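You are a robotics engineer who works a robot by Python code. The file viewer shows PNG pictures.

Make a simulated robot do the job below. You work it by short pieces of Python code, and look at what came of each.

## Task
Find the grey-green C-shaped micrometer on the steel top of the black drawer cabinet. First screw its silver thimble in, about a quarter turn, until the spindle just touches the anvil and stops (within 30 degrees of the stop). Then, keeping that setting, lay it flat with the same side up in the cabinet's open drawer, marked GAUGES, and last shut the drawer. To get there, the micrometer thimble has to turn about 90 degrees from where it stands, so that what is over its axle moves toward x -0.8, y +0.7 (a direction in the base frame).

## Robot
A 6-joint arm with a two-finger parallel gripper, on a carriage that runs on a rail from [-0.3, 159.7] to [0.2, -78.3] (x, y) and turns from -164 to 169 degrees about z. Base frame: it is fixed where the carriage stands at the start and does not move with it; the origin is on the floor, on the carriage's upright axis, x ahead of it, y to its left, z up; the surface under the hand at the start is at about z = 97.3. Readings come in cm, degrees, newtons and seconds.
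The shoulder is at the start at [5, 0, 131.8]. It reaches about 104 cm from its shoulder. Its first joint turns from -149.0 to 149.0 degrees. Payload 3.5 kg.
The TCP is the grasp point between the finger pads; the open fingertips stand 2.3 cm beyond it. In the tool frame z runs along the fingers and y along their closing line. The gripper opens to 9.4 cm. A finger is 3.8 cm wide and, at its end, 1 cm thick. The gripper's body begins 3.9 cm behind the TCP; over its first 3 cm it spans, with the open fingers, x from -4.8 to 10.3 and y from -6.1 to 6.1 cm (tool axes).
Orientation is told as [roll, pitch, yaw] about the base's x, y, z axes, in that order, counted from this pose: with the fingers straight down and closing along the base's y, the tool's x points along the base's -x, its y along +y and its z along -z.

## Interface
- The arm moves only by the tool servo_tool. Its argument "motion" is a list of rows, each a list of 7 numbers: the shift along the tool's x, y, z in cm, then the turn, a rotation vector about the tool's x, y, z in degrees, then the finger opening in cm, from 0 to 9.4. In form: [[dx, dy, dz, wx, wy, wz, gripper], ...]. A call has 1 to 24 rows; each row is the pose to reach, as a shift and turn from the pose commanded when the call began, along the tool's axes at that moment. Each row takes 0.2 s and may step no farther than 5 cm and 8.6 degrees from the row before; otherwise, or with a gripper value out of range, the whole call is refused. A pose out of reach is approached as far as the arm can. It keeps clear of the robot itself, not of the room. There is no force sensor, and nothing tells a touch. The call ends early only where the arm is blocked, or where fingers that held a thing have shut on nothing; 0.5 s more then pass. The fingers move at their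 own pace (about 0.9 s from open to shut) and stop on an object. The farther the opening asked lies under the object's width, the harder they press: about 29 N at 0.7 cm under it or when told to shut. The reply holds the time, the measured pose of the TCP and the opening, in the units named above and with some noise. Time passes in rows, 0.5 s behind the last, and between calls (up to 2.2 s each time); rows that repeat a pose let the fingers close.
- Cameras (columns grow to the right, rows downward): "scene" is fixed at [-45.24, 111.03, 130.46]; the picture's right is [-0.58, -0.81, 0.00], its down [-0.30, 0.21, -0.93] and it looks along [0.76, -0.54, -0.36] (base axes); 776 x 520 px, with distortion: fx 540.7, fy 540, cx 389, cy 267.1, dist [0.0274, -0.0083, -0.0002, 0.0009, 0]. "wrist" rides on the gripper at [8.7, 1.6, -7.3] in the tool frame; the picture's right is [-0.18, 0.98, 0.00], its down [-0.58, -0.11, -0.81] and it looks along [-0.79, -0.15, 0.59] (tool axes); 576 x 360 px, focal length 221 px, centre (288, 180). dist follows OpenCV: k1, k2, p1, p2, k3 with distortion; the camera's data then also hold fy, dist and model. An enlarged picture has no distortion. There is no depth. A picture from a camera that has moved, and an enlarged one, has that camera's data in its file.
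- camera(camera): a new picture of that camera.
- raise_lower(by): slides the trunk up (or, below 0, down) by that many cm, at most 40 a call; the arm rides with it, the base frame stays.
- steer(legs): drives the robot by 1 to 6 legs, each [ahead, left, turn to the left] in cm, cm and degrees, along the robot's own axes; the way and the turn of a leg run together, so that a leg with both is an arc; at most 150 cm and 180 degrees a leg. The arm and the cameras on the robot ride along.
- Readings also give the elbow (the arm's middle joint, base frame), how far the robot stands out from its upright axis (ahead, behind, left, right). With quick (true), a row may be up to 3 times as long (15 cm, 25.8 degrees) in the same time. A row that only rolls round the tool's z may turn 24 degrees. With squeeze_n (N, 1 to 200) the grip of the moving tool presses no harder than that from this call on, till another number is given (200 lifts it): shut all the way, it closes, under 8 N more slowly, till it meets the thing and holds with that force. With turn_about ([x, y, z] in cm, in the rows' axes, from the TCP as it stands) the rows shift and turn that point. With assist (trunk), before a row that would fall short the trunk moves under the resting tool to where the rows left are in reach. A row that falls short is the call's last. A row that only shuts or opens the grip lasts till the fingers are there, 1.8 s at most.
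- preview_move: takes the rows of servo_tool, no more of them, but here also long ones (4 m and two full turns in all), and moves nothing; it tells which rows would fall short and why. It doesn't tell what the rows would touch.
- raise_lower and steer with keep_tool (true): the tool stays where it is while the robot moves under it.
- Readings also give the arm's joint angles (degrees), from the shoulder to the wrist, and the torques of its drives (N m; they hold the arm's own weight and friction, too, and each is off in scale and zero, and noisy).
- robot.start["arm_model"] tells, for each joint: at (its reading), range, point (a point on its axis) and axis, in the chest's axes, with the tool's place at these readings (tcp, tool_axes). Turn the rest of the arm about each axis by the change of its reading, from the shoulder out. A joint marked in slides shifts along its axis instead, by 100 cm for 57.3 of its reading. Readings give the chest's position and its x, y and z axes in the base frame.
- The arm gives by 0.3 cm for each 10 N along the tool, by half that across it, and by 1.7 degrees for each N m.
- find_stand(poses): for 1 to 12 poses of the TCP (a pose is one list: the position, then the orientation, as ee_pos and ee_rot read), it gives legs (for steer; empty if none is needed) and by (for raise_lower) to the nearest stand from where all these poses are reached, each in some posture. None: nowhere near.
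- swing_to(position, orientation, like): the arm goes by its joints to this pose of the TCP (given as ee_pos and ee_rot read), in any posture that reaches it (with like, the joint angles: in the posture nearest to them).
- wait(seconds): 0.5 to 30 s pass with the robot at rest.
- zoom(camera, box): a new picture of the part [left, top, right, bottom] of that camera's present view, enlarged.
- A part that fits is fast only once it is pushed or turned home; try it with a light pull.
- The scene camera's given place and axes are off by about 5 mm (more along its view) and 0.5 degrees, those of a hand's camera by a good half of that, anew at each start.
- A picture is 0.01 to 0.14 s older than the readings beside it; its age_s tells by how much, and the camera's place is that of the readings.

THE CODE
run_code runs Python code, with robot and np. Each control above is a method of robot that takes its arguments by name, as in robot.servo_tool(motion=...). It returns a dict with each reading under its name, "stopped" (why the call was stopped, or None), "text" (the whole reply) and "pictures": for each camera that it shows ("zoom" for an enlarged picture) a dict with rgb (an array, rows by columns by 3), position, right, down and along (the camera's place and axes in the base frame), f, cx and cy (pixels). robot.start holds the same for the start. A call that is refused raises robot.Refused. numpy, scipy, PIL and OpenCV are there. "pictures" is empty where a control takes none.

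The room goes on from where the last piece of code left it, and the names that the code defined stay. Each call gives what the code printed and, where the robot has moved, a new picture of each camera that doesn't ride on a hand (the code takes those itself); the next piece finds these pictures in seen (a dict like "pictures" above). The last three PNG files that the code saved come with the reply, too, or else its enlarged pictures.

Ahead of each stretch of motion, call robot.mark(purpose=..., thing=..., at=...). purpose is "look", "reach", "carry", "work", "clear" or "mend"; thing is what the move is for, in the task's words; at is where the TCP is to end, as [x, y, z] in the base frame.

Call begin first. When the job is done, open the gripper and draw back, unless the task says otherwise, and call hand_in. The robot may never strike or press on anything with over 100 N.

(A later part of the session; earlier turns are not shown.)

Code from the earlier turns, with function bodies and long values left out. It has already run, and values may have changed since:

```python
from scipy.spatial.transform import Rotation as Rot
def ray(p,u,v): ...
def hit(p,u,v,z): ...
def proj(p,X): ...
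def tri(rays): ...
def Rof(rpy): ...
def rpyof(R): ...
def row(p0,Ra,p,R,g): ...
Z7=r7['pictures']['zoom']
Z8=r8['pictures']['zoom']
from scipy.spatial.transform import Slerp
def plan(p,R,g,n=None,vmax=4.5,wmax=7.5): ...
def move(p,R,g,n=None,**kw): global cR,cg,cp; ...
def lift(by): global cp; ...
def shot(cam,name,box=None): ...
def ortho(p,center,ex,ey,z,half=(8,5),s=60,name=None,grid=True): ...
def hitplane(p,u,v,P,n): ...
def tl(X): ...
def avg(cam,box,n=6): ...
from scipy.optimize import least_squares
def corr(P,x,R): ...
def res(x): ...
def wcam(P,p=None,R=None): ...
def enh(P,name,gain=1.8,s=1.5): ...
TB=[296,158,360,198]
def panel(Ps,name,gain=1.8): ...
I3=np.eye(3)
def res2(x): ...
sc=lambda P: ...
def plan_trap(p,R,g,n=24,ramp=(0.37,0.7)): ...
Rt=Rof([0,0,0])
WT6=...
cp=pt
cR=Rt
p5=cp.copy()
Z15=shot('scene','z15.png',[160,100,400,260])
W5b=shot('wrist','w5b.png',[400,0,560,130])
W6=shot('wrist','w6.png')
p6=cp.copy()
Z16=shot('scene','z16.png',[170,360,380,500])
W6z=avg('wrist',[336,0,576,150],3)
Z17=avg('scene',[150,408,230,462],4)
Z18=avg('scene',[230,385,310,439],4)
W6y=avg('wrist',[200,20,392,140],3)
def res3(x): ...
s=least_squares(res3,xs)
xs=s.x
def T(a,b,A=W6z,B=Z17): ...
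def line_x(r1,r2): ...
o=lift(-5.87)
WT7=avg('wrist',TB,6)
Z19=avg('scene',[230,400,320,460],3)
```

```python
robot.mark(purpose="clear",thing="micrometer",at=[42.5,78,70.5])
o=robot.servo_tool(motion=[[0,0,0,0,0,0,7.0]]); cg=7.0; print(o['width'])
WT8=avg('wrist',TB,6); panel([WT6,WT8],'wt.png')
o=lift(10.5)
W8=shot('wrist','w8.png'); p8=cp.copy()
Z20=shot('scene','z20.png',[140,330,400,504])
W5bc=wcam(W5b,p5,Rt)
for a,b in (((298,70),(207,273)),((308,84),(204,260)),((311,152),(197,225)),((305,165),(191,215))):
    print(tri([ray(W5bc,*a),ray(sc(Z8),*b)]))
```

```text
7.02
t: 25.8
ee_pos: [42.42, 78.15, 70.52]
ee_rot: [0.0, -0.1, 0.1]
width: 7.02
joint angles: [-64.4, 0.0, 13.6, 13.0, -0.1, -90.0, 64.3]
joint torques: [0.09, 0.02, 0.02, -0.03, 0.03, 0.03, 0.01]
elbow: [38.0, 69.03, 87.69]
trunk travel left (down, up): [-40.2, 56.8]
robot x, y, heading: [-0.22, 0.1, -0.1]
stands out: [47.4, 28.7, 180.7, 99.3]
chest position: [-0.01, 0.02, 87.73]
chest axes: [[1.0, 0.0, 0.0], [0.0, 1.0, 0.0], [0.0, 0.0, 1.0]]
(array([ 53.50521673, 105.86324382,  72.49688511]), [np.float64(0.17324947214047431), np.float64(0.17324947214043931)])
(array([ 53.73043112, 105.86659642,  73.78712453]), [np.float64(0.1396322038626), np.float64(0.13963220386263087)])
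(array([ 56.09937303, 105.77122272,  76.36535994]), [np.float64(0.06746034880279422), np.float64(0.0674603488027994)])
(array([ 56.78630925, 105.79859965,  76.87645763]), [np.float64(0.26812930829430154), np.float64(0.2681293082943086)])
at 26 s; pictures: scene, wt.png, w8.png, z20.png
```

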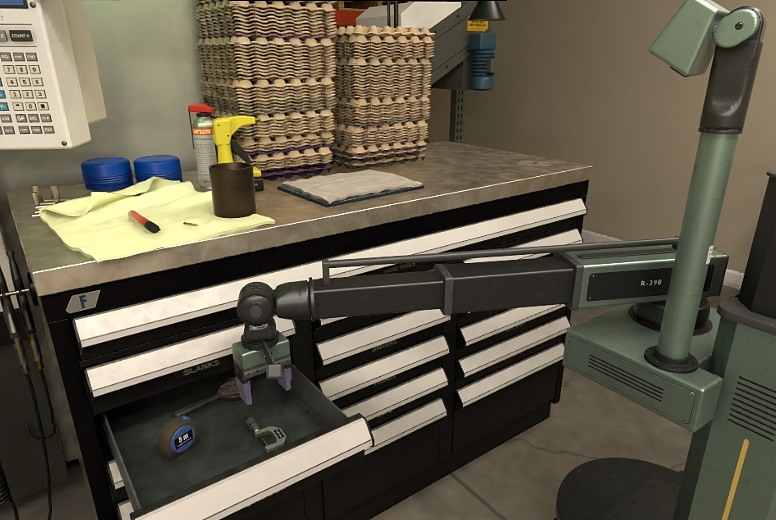

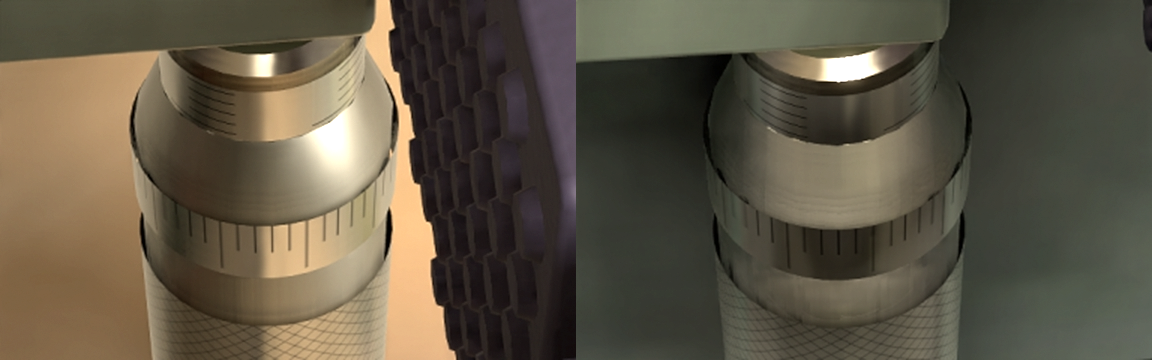

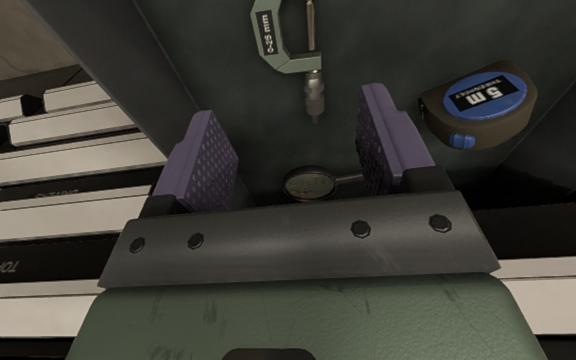

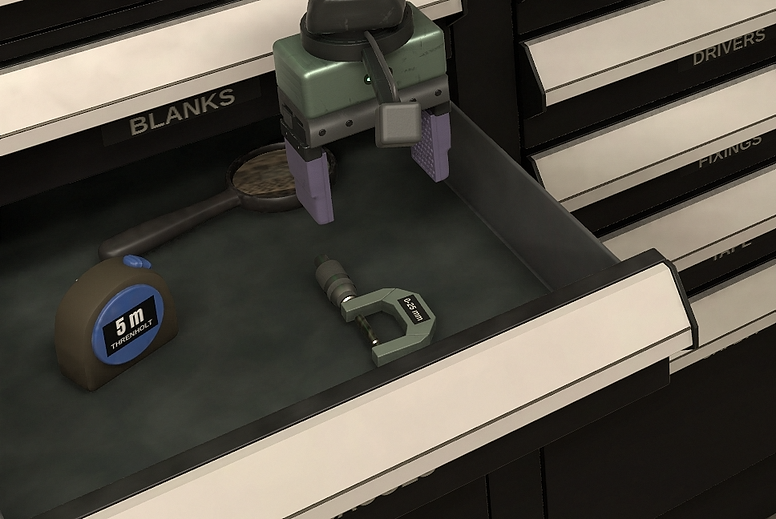

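```python
h2r=hitplane(sc(Z7),326,85,[53.7,0,0],I3[0]); print('h2 groove right end',h2r, hitplane(sc(Z7),327,101,[53.7,0,0],I3[0]))
print('mid column grooves',[hitplane(sc(Z7),u,v,[53.7,0,0],I3[0]).round(2) for u,v in ((405,62),(411,185),(417,297))])
for uv in ((562,425),(560,443),(536,361),(525,346)):
    print(hitplane(sc(Z7),*uv,h2r,I3[1]).round(2))
L=17.2
def plan_wrist(w1,R1,g,n):
    w0=cp-L*cR[:,2]; w1=np.array([w1[0],w1[1],w0[2]])
    sl=Slerp([0,1],Rot.from_matrix([cR,R1])); rows=[]
    for i in range(1,n+1):
        t=i/n; s=t*t*(3-2*t); R=sl(s).as_matrix()
        p=w0+(w1-w0)*s+L*R[:,2]
        rows.append(row(cp,cR,p,R,cg+(g-cg)*s))
    return rows,p
Rp=Rof([0,-45,0]); print(Rp[:,2])
rows,pe=plan_wrist([7.5,80],Rp,7.0,13)
print(pe,robot.preview_move(motion=rows)['text'])
print(robot.preview_move(motion=rows+[row(cp,cR,pe+[k,0,0],Rp,7) for k in (8,16,24,32)])['text'])
```

```text
h2 groove right end [53.7        65.59477732 73.93558899] [53.7        65.61456015 72.63103396]
mid column grooves [array([53.7 , 59.07, 73.83]), array([53.7 , 59.17, 63.27]), array([53.7 , 59.22, 53.05])]
[23.5  65.59 63.32]
[23.76 65.59 61.79]
[26.26 65.59 66.37]
[27.49 65.59 66.75]
[ 0.70710678  0.         -0.70710678]
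[19.66223664 80.         75.49776336] every row is in reach
every row is in reach
at 26 s; pictures: scene
```

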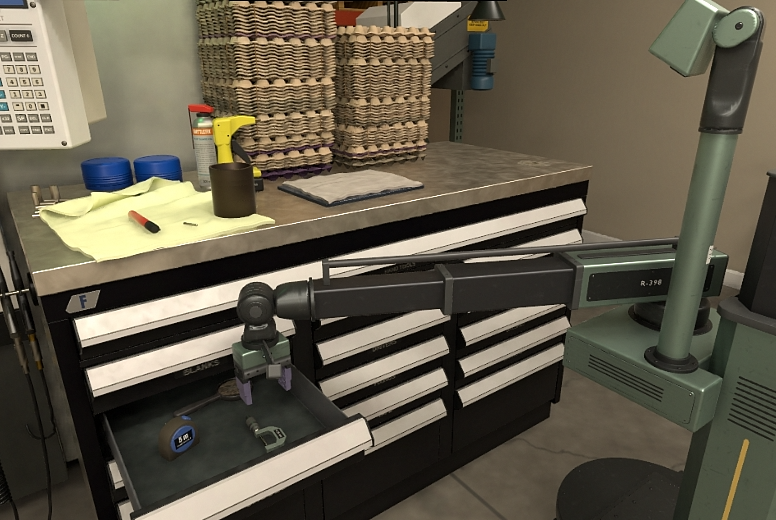

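```python
rows,pe=plan_wrist([6.8,80],Rp,7.0,13)
robot.mark(purpose="reach",thing="drawer marked GAUGES",at=[float(pe[0]),80,63.4])
o=robot.servo_tool(motion=rows); print(o['text'],o['stopped']); cp=pe.copy(); cR=Rp
if o['stopped'] is None and abs(o['ee_pos'][0]-pe[0])<0.5:
    o=lift(-12.1)
W9=shot('wrist','w9.png')
Z21=shot('scene','z21.png',[220,380,430,520])
```

```text
t: 28.7
ee_pos: [18.78, 79.96, 75.58]
ee_rot: [0.0, -44.9, 0.0]
width: 7.02
joint angles: [-88.8, 0.0, 11.7, 11.2, -44.9, -89.2, 89.2]
joint torques: [0.02, 0.02, 0.21, 0.14, -0.66, -0.03, 0.01]
elbow: [6.23, 70.04, 87.63]
joints allow a turn about the tool's z of: [80.0, -260.0]
trunk travel left (down, up): [-40.2, 56.8]
robot x, y, heading: [-0.22, 0.1, -0.1]
stands out: [21.9, 28.7, 180.7, 99.3]
chest position: [-0.01, 0.02, 87.73]
chest axes: [[1.0, 0.0, 0.0], [0.0, 1.0, 0.0], [0.0, 0.0, 1.0]] None
t: 30.6
ee_pos: [18.85, 79.98, 63.5]
ee_rot: [0.0, -44.9, 0.0]
width: 7.02
joint angles: [-88.8, 0.0, 11.7, 11.2, -44.9, -89.2, 89.2]
joint torques: [0.19, 0.02, 0.26, 0.2, -0.67, 0.03, 0.01]
elbow: [6.94, 70.17, 75.65]
trunk travel left (down, up): [-28.1, 68.9]
robot x, y, heading: [-0.22, 0.1, -0.1]
stands out: [21.8, 28.7, 180.7, 99.3]
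chest position: [0.11, -0.1, 75.59]
chest axes: [[1.0, 0.0, 0.0], [0.0, 1.0, 0.0], [0.0, 0.0, 1.0]]
at 31 s; pictures: scene, w9.png, z21.png
```

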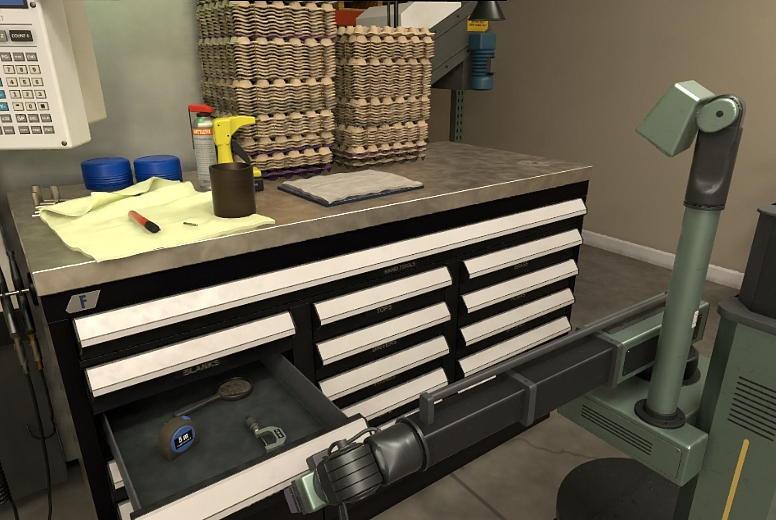

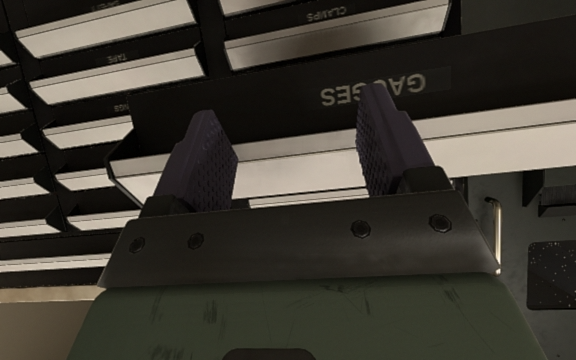

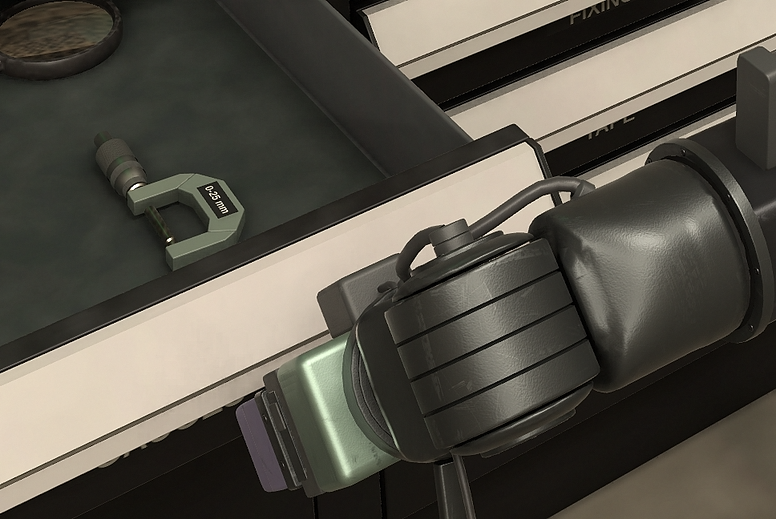

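```python
robot.mark(purpose="work",thing="drawer marked GAUGES",at=[50.8,80,float(cp[2])])
o=move([50.8,80,cp[2]],Rp,7.0,n=24); print(o['stopped'])
W10=shot('wrist','w10.png')
Z22=shot('scene','z22.png',[60,300,360,500])
Z23=avg('scene',[66,340,186,490],3); enh(Z23,'z23.png',1.2,1.6)
```

```text
t: 35.5
ee_pos: [50.3, 80.11, 63.49]
ee_rot: [-0.1, -44.8, 0.2]
width: 7.01
joint angles: [-67.4, 0.0, 13.6, 13.1, -42.4, -74.3, 73.4]
joint torques: [7.29, 0.01, 2.83, 2.62, -1.47, 0.6, 0.02]
elbow: [34.3, 70.77, 75.8]
joints allow a turn about the tool's z of: [90.0, -240.0]
trunk travel left (down, up): [-28.1, 68.9]
robot x, y, heading: [-0.22, 0.1, -0.1]
stands out: [53.4, 28.7, 180.7, 99.3]
chest position: [0.08, -0.11, 75.59]
chest axes: [[1.0, 0.0004, 0.0004], [-0.0004, 1.0, 0.0001], [-0.0004, -0.0001, 1.0]]
None
at 36 s; pictures: scene, w10.png, z22.png, z23.png
```

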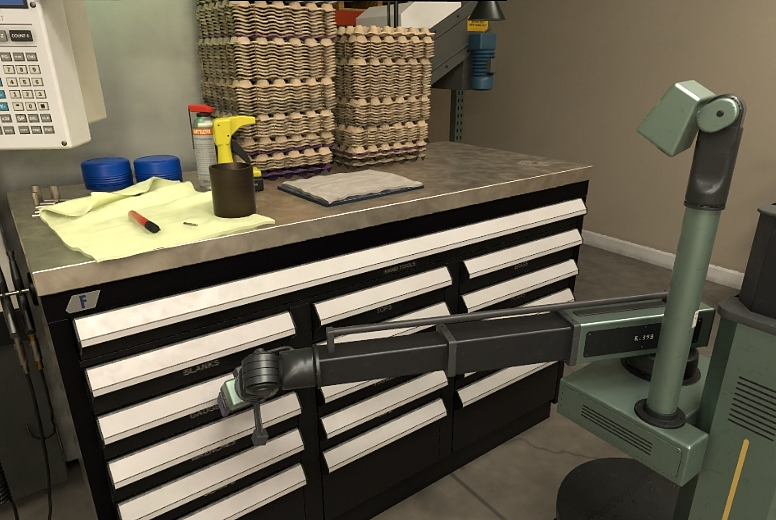

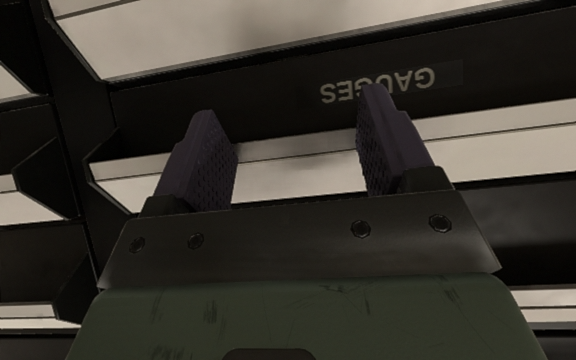

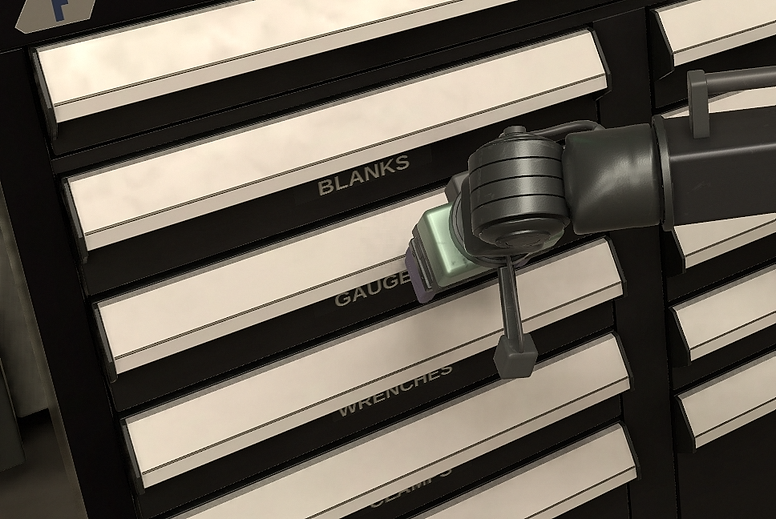

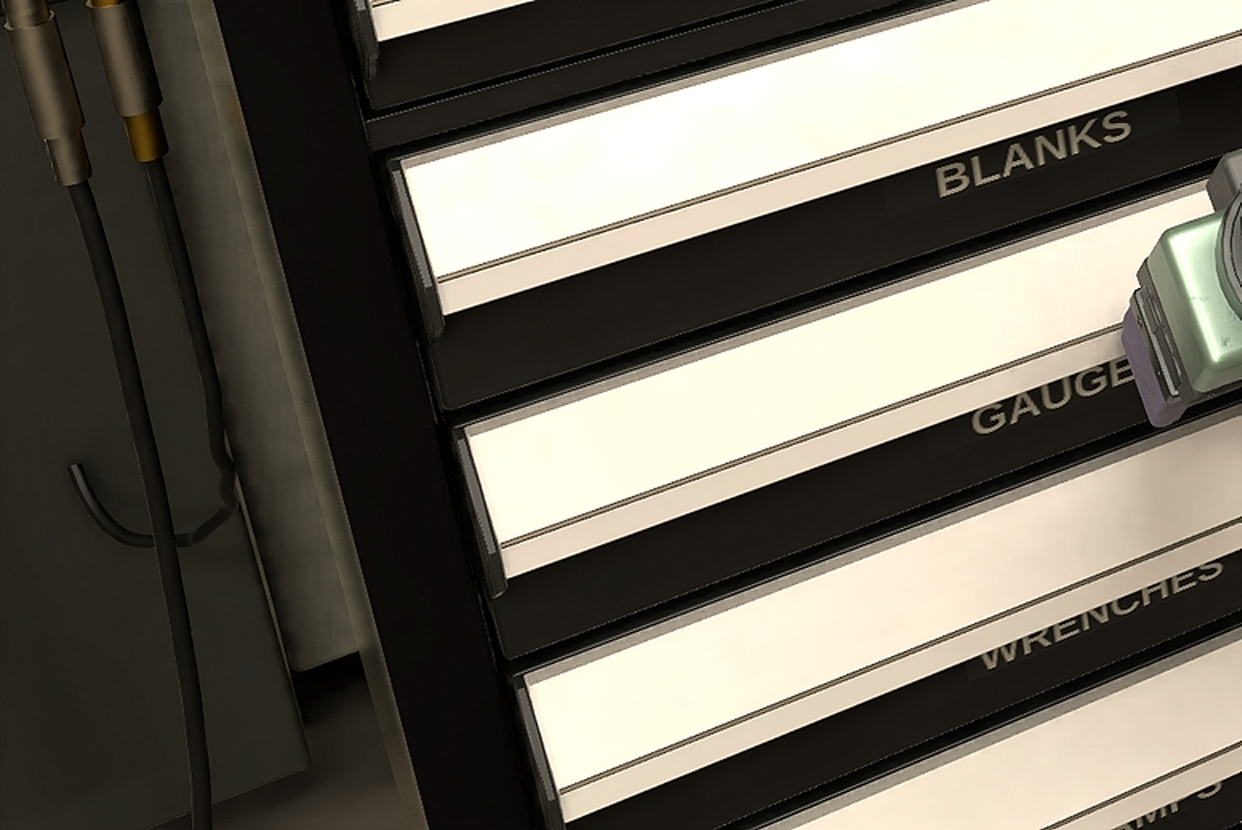

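```python
G=[hitplane(sc(Z23),u/1.6,v/1.6,[53.7,0,0],I3[0]) for u,v in ((437,279),(502,545),(561,792))]
print(np.round(G,2), 'offset in x about',((G[0][2]+G[2][2])/2-G[1][2])*99/67)
G=[hitplane(sc(Z22),u,v,[53.7,0,0],I3[0]) for u,v in ((604,70),(620,282),(628,375),(634,466))]
print(np.round(G,2))
W10z=avg('wrist',[0,60,192,240],4); enh(W10z,'w10z.png',3,2)
```

```text
[[ 53.7  105.89  73.87]
 [ 53.7  105.86  63.2 ]
 [ 53.7  105.88  52.53]] offset in x about 0.0002462626522677212
[[53.7  65.75 74.24]
 [53.7  65.82 52.63]
 [53.7  65.75 42.2 ]
 [53.7  65.87 31.46]]
at 36 s; pictures: w10z.png
```

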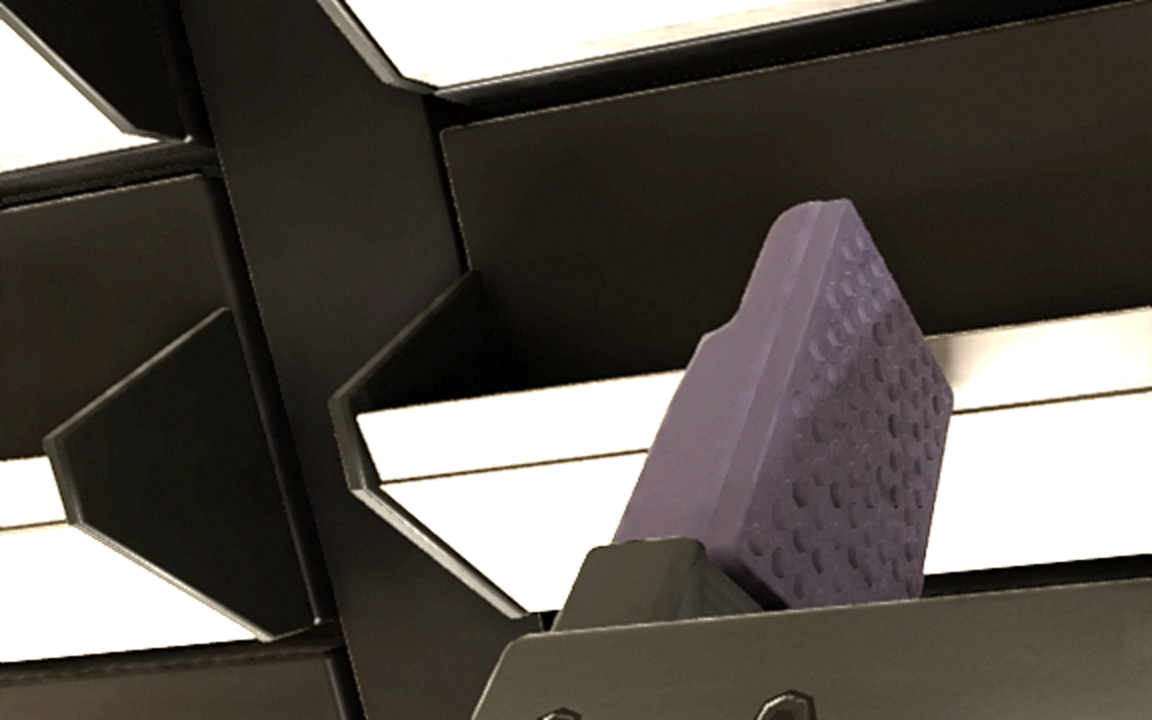

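```python
robot.mark(purpose="clear",thing="drawer marked GAUGES",at=[37,80,float(cp[2])])
o=move([37,80,cp[2]],Rp,9.4,n=6)
Z24=avg('scene',[66,340,186,490],3); enh(Z24,'z24.png',1.2,1.6)
```

```text
t: 37.1
ee_pos: [36.9, 80.09, 63.56]
ee_rot: [0.0, -45.0, 0.2]
width: 9.19
joint angles: [-76.2, 0.0, 12.3, 11.9, -44.1, -80.0, 80.0]
joint torques: [0.68, 0.02, 0.06, 0.03, -0.66, 0.09, -0.03]
elbow: [22.46, 70.37, 75.41]
joints allow a turn about the tool's z of: [90.0, -250.0]
trunk travel left (down, up): [-28.1, 68.9]
robot x, y, heading: [-0.22, 0.1, -0.1]
stands out: [39.8, 28.7, 180.7, 99.3]
chest position: [0.11, -0.1, 75.58]
chest axes: [[1.0, 0.0, 0.0], [0.0, 1.0, 0.0], [0.0, 0.0, 1.0]]
at 37 s; pictures: scene, z24.png
```

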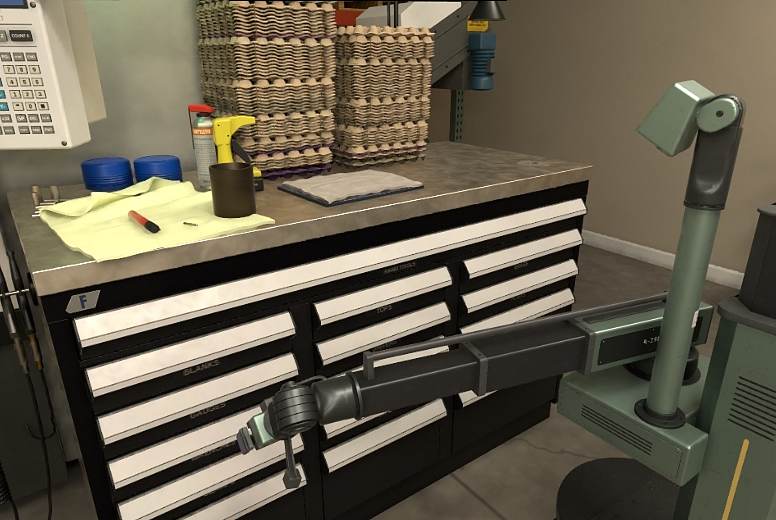

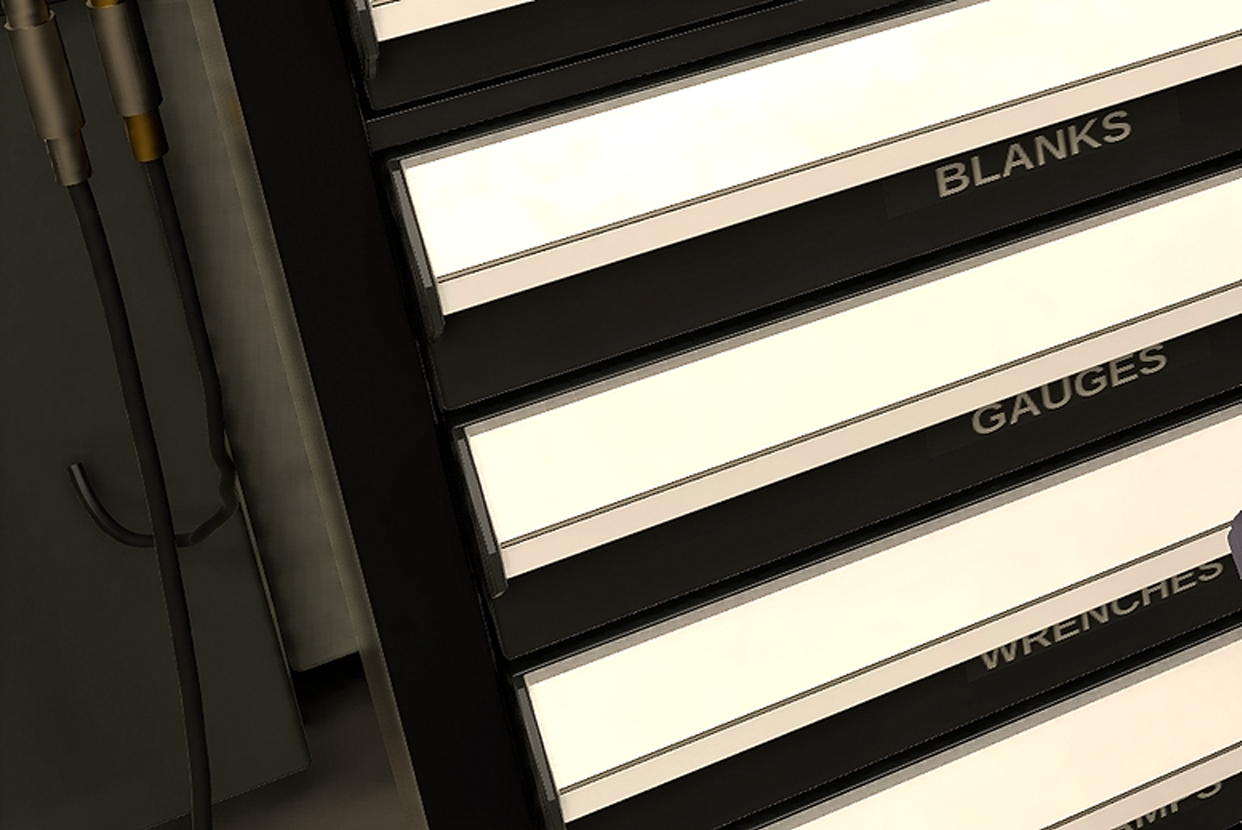

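Request:
hand_in()

```text
Handed in.
```

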